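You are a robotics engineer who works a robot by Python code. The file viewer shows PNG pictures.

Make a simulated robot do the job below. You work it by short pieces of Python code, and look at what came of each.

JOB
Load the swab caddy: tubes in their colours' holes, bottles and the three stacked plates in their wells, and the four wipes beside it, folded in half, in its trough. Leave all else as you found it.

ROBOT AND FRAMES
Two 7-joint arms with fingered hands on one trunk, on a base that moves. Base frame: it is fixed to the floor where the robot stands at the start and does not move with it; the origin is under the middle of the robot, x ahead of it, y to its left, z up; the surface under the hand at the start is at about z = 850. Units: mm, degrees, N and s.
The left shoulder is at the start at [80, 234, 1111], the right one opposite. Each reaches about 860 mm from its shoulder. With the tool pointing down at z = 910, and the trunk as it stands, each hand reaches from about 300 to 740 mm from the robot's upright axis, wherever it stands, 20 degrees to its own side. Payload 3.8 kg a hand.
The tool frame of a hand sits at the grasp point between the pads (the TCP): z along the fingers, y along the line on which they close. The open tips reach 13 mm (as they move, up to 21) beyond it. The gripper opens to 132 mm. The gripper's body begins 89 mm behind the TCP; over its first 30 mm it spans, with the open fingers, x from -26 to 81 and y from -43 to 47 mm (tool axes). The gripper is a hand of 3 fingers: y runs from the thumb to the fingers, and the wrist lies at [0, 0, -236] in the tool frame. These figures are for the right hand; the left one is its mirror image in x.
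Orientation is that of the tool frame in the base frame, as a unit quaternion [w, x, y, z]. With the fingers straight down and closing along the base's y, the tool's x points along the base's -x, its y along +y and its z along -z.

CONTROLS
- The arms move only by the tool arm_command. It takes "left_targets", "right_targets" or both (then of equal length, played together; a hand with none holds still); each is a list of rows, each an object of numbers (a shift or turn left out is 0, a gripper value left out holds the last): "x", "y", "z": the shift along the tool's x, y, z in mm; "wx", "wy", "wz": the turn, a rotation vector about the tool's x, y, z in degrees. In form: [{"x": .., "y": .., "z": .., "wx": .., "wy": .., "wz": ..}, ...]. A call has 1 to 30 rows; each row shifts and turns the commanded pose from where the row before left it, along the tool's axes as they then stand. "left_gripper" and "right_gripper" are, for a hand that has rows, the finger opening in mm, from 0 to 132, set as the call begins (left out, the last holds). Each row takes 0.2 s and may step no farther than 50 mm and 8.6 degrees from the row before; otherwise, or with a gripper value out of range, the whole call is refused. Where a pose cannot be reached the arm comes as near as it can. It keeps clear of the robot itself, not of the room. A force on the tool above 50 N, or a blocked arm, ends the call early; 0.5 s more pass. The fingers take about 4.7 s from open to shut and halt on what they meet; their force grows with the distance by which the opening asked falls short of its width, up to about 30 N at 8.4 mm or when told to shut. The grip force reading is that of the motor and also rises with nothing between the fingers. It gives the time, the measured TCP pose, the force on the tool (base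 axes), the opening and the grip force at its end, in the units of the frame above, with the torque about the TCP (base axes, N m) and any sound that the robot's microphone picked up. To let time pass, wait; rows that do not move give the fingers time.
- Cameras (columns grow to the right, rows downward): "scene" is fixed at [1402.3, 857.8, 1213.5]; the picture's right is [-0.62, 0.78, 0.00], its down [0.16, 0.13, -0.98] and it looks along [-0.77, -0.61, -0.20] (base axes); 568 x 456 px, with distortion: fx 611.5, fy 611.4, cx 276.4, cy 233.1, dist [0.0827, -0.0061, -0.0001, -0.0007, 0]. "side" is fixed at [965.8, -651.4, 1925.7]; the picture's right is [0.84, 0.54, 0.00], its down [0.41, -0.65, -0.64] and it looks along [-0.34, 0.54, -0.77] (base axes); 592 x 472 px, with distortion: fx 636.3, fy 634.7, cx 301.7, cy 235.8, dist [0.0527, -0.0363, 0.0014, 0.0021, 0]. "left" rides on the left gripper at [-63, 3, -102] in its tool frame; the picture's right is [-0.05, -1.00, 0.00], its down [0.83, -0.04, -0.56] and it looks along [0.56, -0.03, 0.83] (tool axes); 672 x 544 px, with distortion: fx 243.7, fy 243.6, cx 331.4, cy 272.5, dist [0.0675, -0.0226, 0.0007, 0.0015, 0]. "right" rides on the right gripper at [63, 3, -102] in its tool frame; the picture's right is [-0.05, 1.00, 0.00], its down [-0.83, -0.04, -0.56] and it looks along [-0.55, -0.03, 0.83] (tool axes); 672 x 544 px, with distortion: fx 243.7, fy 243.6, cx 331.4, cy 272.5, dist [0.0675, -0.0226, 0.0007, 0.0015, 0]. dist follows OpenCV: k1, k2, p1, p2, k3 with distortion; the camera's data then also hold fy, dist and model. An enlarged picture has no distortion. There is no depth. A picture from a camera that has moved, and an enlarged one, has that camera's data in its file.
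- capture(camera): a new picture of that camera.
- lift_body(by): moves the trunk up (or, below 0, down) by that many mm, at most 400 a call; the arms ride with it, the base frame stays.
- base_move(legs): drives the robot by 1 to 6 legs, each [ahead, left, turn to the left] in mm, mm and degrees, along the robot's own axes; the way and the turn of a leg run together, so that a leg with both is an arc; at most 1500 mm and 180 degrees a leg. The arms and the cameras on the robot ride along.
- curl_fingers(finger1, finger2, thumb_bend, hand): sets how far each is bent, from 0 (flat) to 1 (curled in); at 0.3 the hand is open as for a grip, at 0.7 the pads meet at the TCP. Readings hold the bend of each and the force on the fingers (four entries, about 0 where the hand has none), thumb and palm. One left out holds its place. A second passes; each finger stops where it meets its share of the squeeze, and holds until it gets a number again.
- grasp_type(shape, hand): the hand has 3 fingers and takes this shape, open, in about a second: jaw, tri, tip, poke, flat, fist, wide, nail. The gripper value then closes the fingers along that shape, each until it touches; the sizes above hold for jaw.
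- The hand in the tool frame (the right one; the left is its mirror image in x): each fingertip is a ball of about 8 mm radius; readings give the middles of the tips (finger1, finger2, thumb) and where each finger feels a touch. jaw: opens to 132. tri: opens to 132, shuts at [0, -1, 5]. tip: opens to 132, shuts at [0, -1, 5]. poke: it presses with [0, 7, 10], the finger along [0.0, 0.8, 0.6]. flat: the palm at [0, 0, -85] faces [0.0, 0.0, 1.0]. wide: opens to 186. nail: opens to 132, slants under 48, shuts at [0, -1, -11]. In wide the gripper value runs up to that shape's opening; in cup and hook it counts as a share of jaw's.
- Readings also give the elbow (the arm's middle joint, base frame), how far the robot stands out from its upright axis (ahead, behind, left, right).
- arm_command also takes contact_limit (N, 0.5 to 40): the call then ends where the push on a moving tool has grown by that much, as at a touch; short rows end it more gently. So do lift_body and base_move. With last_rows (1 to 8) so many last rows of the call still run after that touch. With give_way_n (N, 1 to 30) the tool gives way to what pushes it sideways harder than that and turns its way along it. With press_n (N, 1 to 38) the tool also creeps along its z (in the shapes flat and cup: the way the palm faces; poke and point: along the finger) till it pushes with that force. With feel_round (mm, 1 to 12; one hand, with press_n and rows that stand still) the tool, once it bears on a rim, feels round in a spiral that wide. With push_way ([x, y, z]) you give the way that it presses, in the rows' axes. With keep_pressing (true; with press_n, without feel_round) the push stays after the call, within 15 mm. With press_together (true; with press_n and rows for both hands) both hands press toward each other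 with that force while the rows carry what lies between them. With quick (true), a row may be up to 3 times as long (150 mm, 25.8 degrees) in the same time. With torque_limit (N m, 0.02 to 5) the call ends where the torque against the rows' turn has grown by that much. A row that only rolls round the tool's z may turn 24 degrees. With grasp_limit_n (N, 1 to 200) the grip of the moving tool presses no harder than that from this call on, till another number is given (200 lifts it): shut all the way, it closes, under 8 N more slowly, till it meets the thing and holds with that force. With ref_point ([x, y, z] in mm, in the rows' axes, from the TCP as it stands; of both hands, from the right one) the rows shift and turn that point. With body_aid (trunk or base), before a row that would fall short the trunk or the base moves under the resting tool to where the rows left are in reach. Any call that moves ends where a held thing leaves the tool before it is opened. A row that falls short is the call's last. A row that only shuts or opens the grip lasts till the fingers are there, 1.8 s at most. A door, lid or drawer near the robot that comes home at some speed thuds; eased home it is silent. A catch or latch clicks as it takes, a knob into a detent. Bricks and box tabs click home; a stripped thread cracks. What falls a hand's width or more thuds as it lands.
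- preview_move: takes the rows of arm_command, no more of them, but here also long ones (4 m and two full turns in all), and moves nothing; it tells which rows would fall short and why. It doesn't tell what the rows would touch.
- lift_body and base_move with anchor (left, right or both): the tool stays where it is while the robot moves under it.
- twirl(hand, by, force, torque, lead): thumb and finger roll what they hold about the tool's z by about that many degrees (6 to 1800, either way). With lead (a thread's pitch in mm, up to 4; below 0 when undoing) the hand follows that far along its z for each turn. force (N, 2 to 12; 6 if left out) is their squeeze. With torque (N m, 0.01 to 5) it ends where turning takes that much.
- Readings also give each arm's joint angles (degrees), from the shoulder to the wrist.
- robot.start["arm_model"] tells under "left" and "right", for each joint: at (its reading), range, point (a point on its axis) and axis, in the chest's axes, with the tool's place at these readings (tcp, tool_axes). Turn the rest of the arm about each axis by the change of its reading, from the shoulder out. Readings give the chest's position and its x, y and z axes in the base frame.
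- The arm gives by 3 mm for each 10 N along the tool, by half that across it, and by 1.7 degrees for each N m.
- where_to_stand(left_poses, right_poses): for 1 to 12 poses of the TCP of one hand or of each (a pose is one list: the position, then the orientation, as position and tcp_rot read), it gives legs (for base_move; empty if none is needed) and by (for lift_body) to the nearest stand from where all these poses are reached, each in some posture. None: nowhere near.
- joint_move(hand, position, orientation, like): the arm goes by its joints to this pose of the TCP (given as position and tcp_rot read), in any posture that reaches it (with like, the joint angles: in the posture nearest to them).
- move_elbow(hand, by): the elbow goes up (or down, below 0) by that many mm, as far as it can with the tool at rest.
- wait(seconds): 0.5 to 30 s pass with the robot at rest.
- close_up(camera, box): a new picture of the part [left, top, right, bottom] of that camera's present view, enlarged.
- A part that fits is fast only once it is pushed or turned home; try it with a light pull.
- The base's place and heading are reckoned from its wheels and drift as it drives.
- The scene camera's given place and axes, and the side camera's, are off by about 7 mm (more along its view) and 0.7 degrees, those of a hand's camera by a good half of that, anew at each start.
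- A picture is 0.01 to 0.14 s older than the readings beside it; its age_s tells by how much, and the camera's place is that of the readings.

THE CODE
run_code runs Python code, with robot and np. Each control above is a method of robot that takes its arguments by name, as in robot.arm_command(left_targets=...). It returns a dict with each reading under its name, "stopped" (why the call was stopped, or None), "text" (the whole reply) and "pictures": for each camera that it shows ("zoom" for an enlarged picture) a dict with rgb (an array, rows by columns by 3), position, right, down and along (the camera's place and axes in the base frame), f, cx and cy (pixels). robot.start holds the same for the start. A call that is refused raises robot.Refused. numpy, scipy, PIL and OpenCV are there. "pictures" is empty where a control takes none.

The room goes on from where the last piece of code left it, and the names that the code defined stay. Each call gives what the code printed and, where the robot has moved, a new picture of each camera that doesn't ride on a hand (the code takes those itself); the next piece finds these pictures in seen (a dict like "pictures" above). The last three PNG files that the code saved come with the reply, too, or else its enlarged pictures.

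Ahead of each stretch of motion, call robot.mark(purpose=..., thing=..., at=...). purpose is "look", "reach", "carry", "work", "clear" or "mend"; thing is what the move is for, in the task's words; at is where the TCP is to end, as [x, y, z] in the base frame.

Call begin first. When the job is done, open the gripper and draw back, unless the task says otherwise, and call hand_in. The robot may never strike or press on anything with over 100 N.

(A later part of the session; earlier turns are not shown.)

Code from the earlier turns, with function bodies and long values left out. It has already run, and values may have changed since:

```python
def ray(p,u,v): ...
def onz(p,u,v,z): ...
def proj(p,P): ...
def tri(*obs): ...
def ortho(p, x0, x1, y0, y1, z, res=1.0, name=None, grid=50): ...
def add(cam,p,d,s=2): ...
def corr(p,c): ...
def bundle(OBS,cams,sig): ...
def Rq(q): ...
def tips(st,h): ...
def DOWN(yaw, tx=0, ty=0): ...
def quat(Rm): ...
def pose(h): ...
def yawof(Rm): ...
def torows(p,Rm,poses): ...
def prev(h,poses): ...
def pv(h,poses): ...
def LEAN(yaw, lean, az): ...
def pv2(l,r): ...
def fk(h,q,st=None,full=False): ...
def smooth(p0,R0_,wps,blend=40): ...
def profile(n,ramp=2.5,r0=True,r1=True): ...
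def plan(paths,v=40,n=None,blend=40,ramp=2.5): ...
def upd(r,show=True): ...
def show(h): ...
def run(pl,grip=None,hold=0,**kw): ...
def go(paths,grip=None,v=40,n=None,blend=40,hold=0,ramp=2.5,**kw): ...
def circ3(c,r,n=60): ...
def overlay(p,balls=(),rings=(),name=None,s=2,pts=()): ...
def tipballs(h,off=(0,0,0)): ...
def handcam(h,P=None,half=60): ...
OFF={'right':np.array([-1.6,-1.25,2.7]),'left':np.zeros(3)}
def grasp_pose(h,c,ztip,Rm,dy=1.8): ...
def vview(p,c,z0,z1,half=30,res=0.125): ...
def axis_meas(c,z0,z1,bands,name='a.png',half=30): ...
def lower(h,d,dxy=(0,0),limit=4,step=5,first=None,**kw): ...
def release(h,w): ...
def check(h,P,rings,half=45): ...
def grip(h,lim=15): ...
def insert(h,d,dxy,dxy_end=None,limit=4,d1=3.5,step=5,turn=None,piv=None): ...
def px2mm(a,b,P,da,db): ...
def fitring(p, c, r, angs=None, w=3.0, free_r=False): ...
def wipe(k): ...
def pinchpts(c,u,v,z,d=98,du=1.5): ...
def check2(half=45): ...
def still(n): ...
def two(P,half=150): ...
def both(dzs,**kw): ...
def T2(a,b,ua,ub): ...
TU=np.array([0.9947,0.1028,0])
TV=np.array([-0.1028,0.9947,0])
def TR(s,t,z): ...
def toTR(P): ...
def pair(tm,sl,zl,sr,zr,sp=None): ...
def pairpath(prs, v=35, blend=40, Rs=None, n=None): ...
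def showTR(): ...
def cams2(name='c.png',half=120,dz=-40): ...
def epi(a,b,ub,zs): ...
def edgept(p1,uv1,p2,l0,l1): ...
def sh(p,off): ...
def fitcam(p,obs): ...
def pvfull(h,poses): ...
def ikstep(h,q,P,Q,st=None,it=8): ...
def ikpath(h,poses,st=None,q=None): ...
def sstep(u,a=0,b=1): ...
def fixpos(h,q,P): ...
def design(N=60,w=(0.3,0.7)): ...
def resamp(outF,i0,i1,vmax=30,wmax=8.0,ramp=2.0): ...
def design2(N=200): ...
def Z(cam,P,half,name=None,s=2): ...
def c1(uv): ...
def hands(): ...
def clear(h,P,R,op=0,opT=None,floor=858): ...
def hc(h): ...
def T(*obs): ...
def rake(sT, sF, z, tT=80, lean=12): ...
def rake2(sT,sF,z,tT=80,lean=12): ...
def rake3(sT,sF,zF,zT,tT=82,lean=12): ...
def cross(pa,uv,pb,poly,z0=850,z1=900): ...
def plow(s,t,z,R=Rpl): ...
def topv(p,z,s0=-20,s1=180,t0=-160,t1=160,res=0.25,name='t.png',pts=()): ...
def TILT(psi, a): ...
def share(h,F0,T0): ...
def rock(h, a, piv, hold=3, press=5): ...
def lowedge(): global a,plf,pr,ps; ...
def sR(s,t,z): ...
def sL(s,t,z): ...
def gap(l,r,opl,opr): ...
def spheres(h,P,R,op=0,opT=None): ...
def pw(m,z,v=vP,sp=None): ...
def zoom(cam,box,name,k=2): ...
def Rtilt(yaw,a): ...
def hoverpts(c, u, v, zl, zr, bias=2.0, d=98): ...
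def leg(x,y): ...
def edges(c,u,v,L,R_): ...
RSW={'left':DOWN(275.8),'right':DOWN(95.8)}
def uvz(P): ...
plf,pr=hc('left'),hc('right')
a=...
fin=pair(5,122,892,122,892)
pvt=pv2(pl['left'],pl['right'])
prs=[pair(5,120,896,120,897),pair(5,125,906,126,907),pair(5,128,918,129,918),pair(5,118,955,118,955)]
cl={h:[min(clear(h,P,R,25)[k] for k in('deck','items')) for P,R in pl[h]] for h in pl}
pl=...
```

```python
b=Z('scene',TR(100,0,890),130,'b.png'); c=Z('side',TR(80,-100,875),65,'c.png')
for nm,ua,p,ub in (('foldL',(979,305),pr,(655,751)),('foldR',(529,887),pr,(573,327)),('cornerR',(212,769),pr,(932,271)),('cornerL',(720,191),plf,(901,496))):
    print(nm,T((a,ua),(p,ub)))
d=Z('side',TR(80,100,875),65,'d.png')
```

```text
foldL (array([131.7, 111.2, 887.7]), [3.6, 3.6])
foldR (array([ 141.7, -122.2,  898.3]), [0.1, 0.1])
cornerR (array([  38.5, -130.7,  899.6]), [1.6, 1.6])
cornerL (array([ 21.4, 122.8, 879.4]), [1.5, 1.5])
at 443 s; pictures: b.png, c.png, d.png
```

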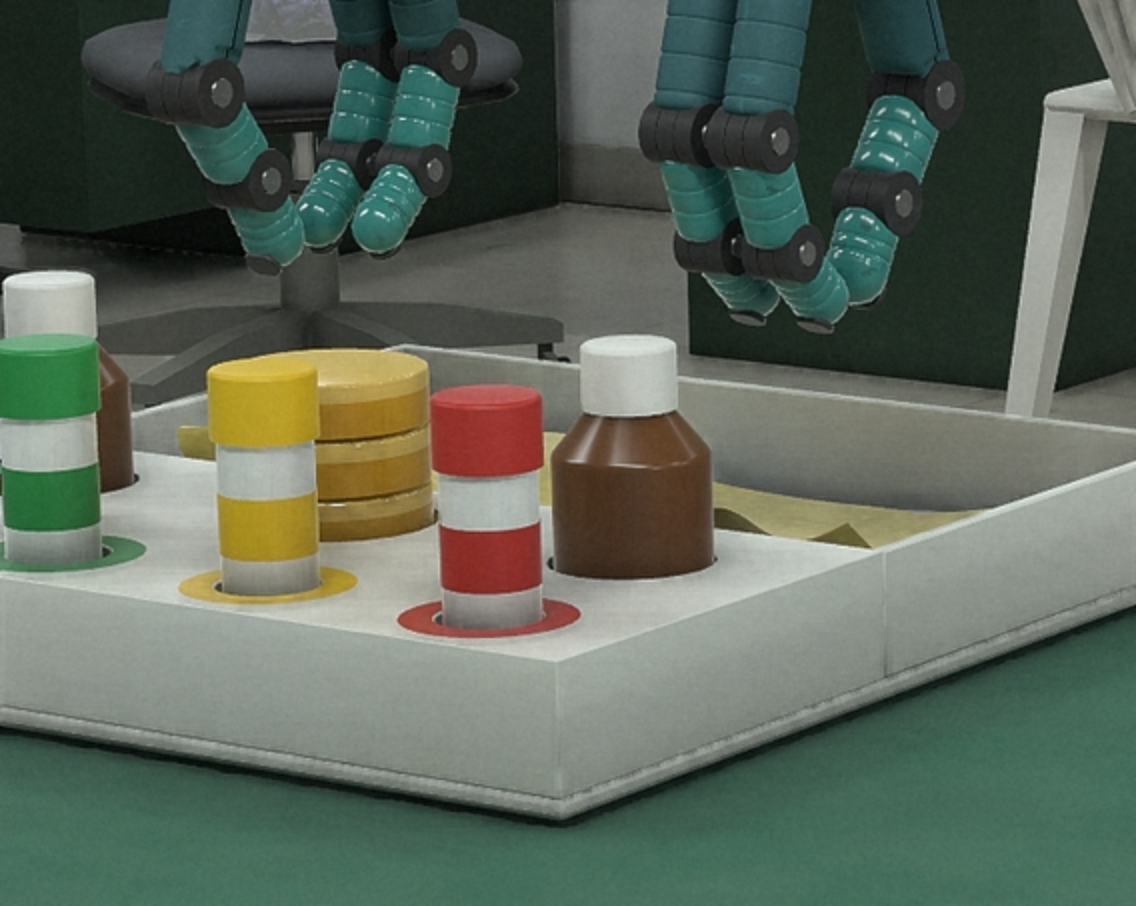

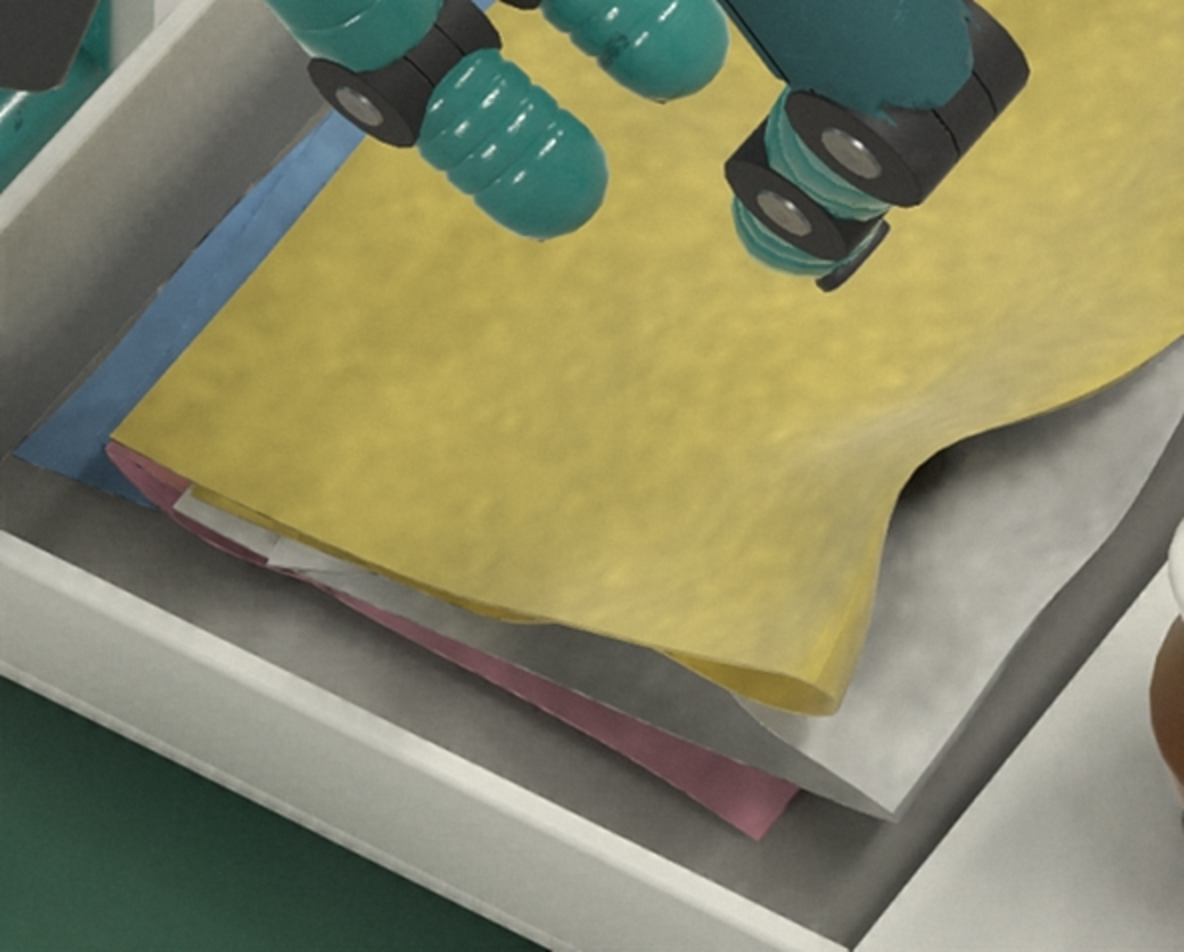

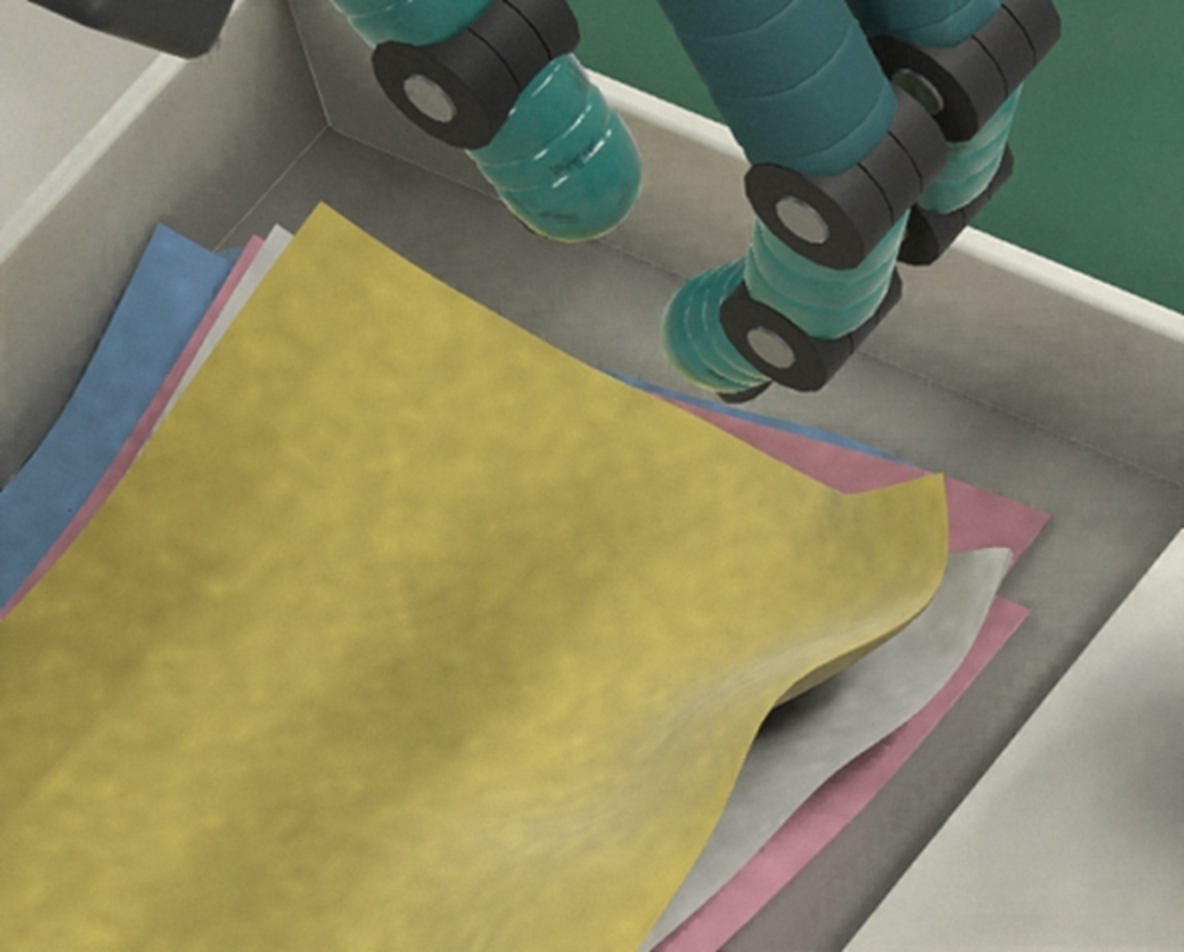

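```python
print('foldR',toTR(T2(c,b,(828,690),(178,429))))
print('foldL',toTR(T2(d,b,(942,473),(847,522))))
print('wave L',toTR(T2(d,b,(778,695),(722,507))))
```

```text
[ 308.6 -334.5  892.2] [0.6, 0.6]
foldR [ 136.1 -117.5  892.2]
[ 277.1 -105.   888.7] [0.2, 0.2]
foldL [128.4 114.  888.7]
[ 283.4 -144.6  889. ] [0.1, 0.1]
wave L [130.6  74.  889. ]
at 443 s; pictures: none, as the robot has not moved
```

```python
tg={'left':TR(-50,140,1040)-OFF['left'],'right':TR(-50,-140,1040)-OFF['right']}
mid={'left':TR(85,102,1000)-OFF['left'],'right':TR(85,-95,1000)-OFF['right']}
pl=plan({h:[(mid[h],RSW[h]),(tg[h],RSW[h])] for h in tg},v=30,blend=40); pvt=pv2(pl['left'],pl['right']); print(len(pl['left']),pvt)
print({h:min(min(clear(h,P,R,25+6*(i+2)).values()) for i,(P,R) in enumerate(pl[h])) for h in pl})
if pvt.startswith('every'):
    robot.mark(purpose='clear',thing='swab caddy',at=[float(x) for x in tg['left']])
    r=run(pl,grip={'left':70,'right':70})
    a=Z('side',TR(150,0,890),200,'a.png'); b=Z('scene',TR(170,0,900),200,'b.png')
```

```text
9 every row is in reach
{'left': 34, 'right': 35}
t: 445.3 | stopped: None t 445.3
left pos [  93.2  -98.9 1040.4] yaw -83.8 zaxis [0.005, 0.003, -1.0] F [0.2, -0.2, 0.2] T [0.05, 0.04, -0.01] w 69.2 gf 0.0 ff [0.0, 0.0, 0.1, 0.1, 0.0, 0.0] 
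   tips [[-12.5, 43.4, 5.5], [11.4, 43.5, 5.0], [0.6, -44.4, 4.2]] q [136.2, 69.6, -91.3, 104.2, 116.3, -89.4, 66.6]
right pos [ 124.9 -381.2 1036.8] yaw 96.2 zaxis [-0.0, 0.003, -1.0] F [0.0, -0.1, 0.1] T [0.01, 0.0, 0.0] w 69.0 gf 0.0 ff [0.0, 0.0, 0.1, 0.0, 0.1, 0.0] 
   tips [[11.7, 43.0, 5.0], [-11.5, 42.8, 4.9], [0.1, -43.4, 4.2]] q [132.6, 60.3, -86.9, 95.4, -65.6, 90.9, 57.5]
at 445 s; pictures: scene, side, a.png, b.png
```

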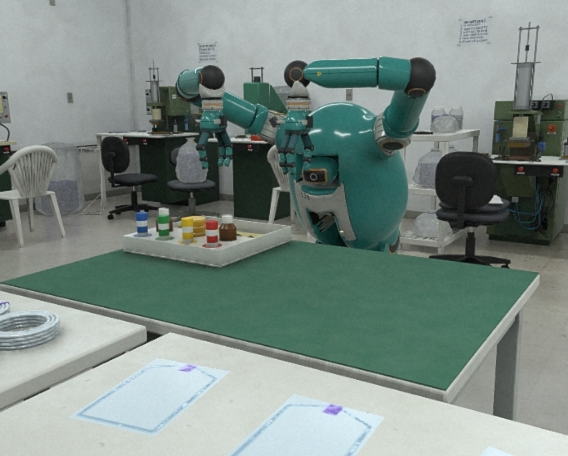

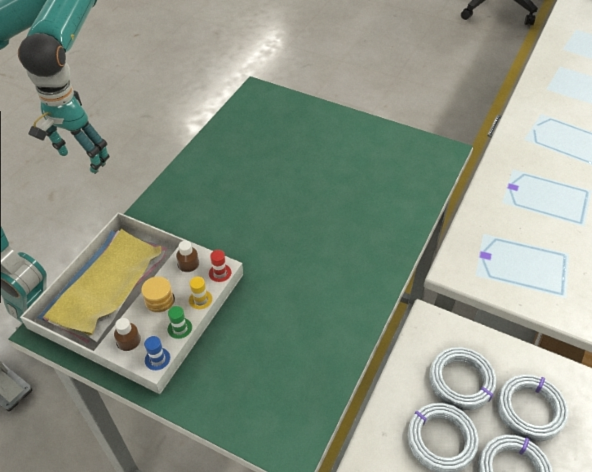

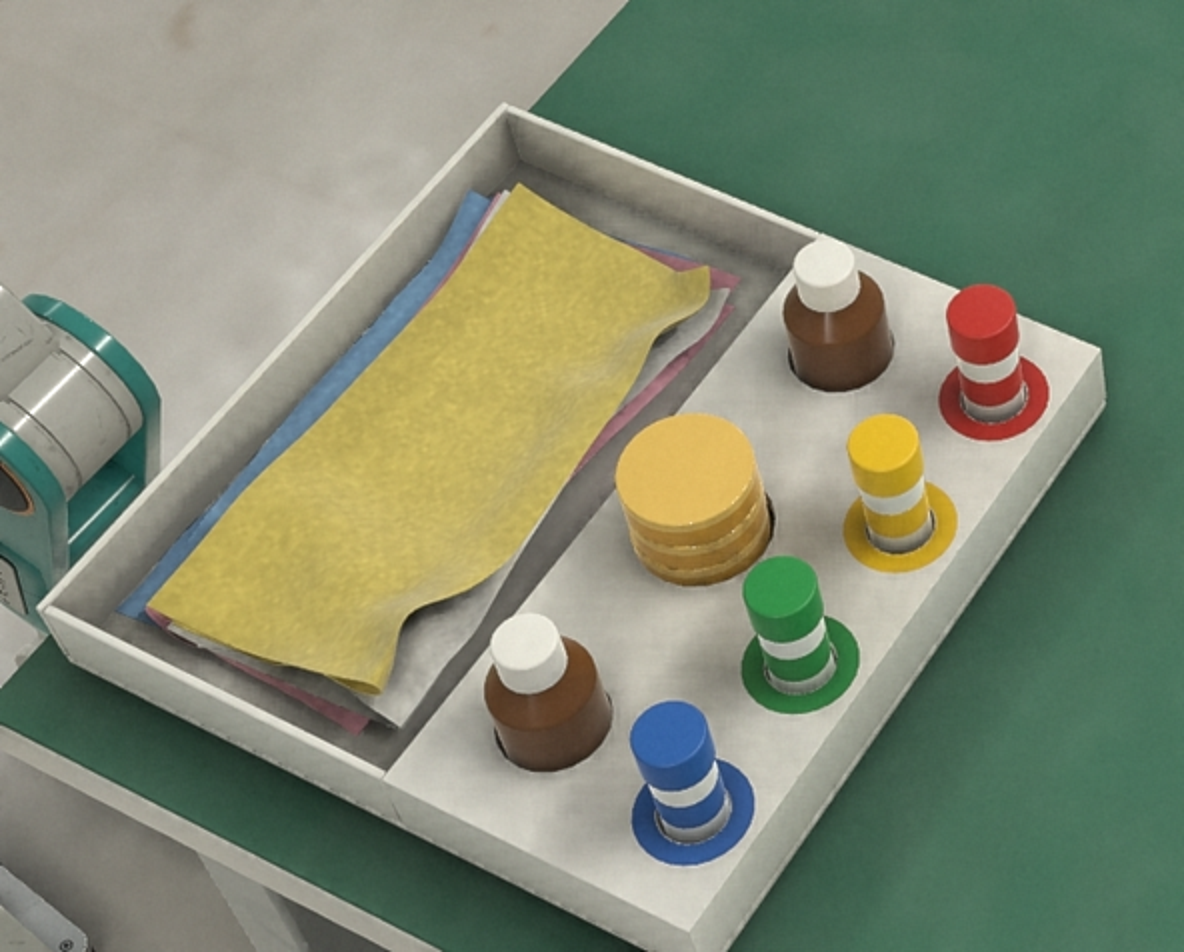

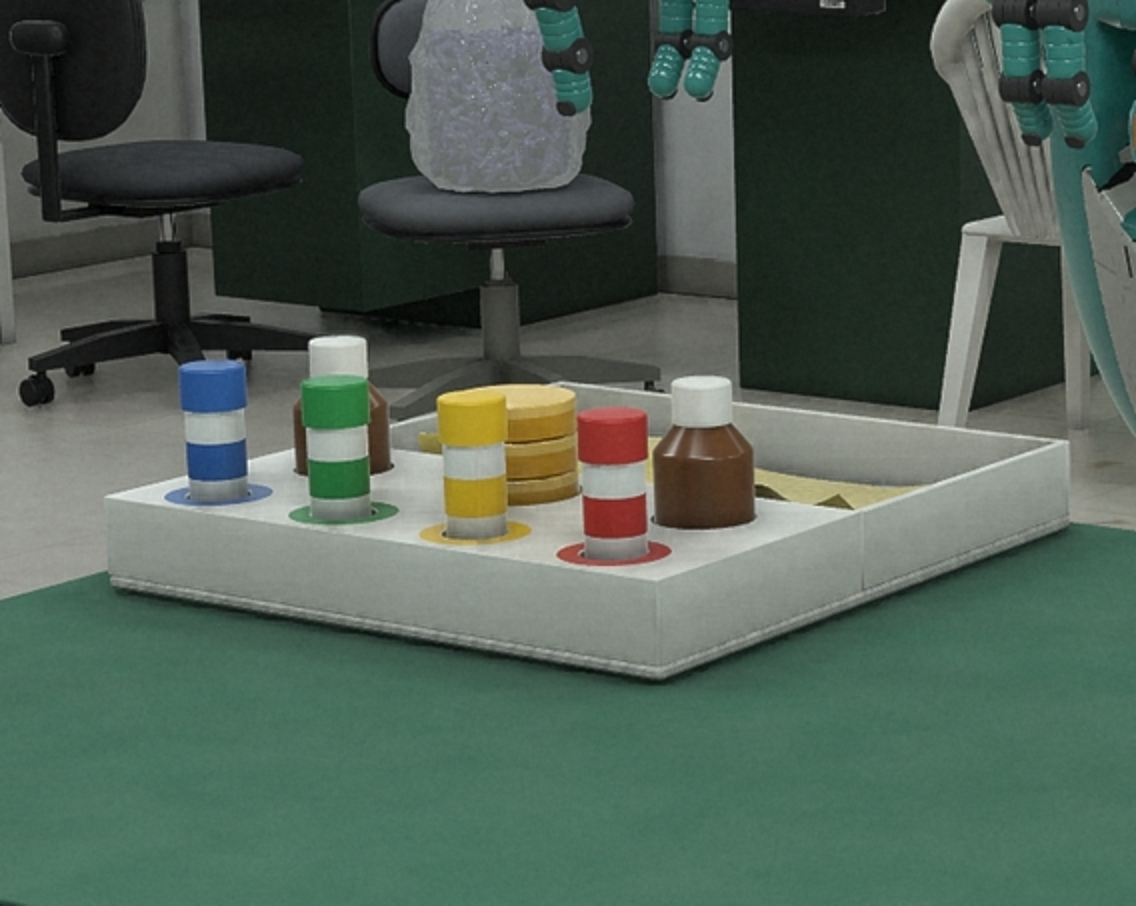

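Request:
hand_in()

```text
Handed in.
```

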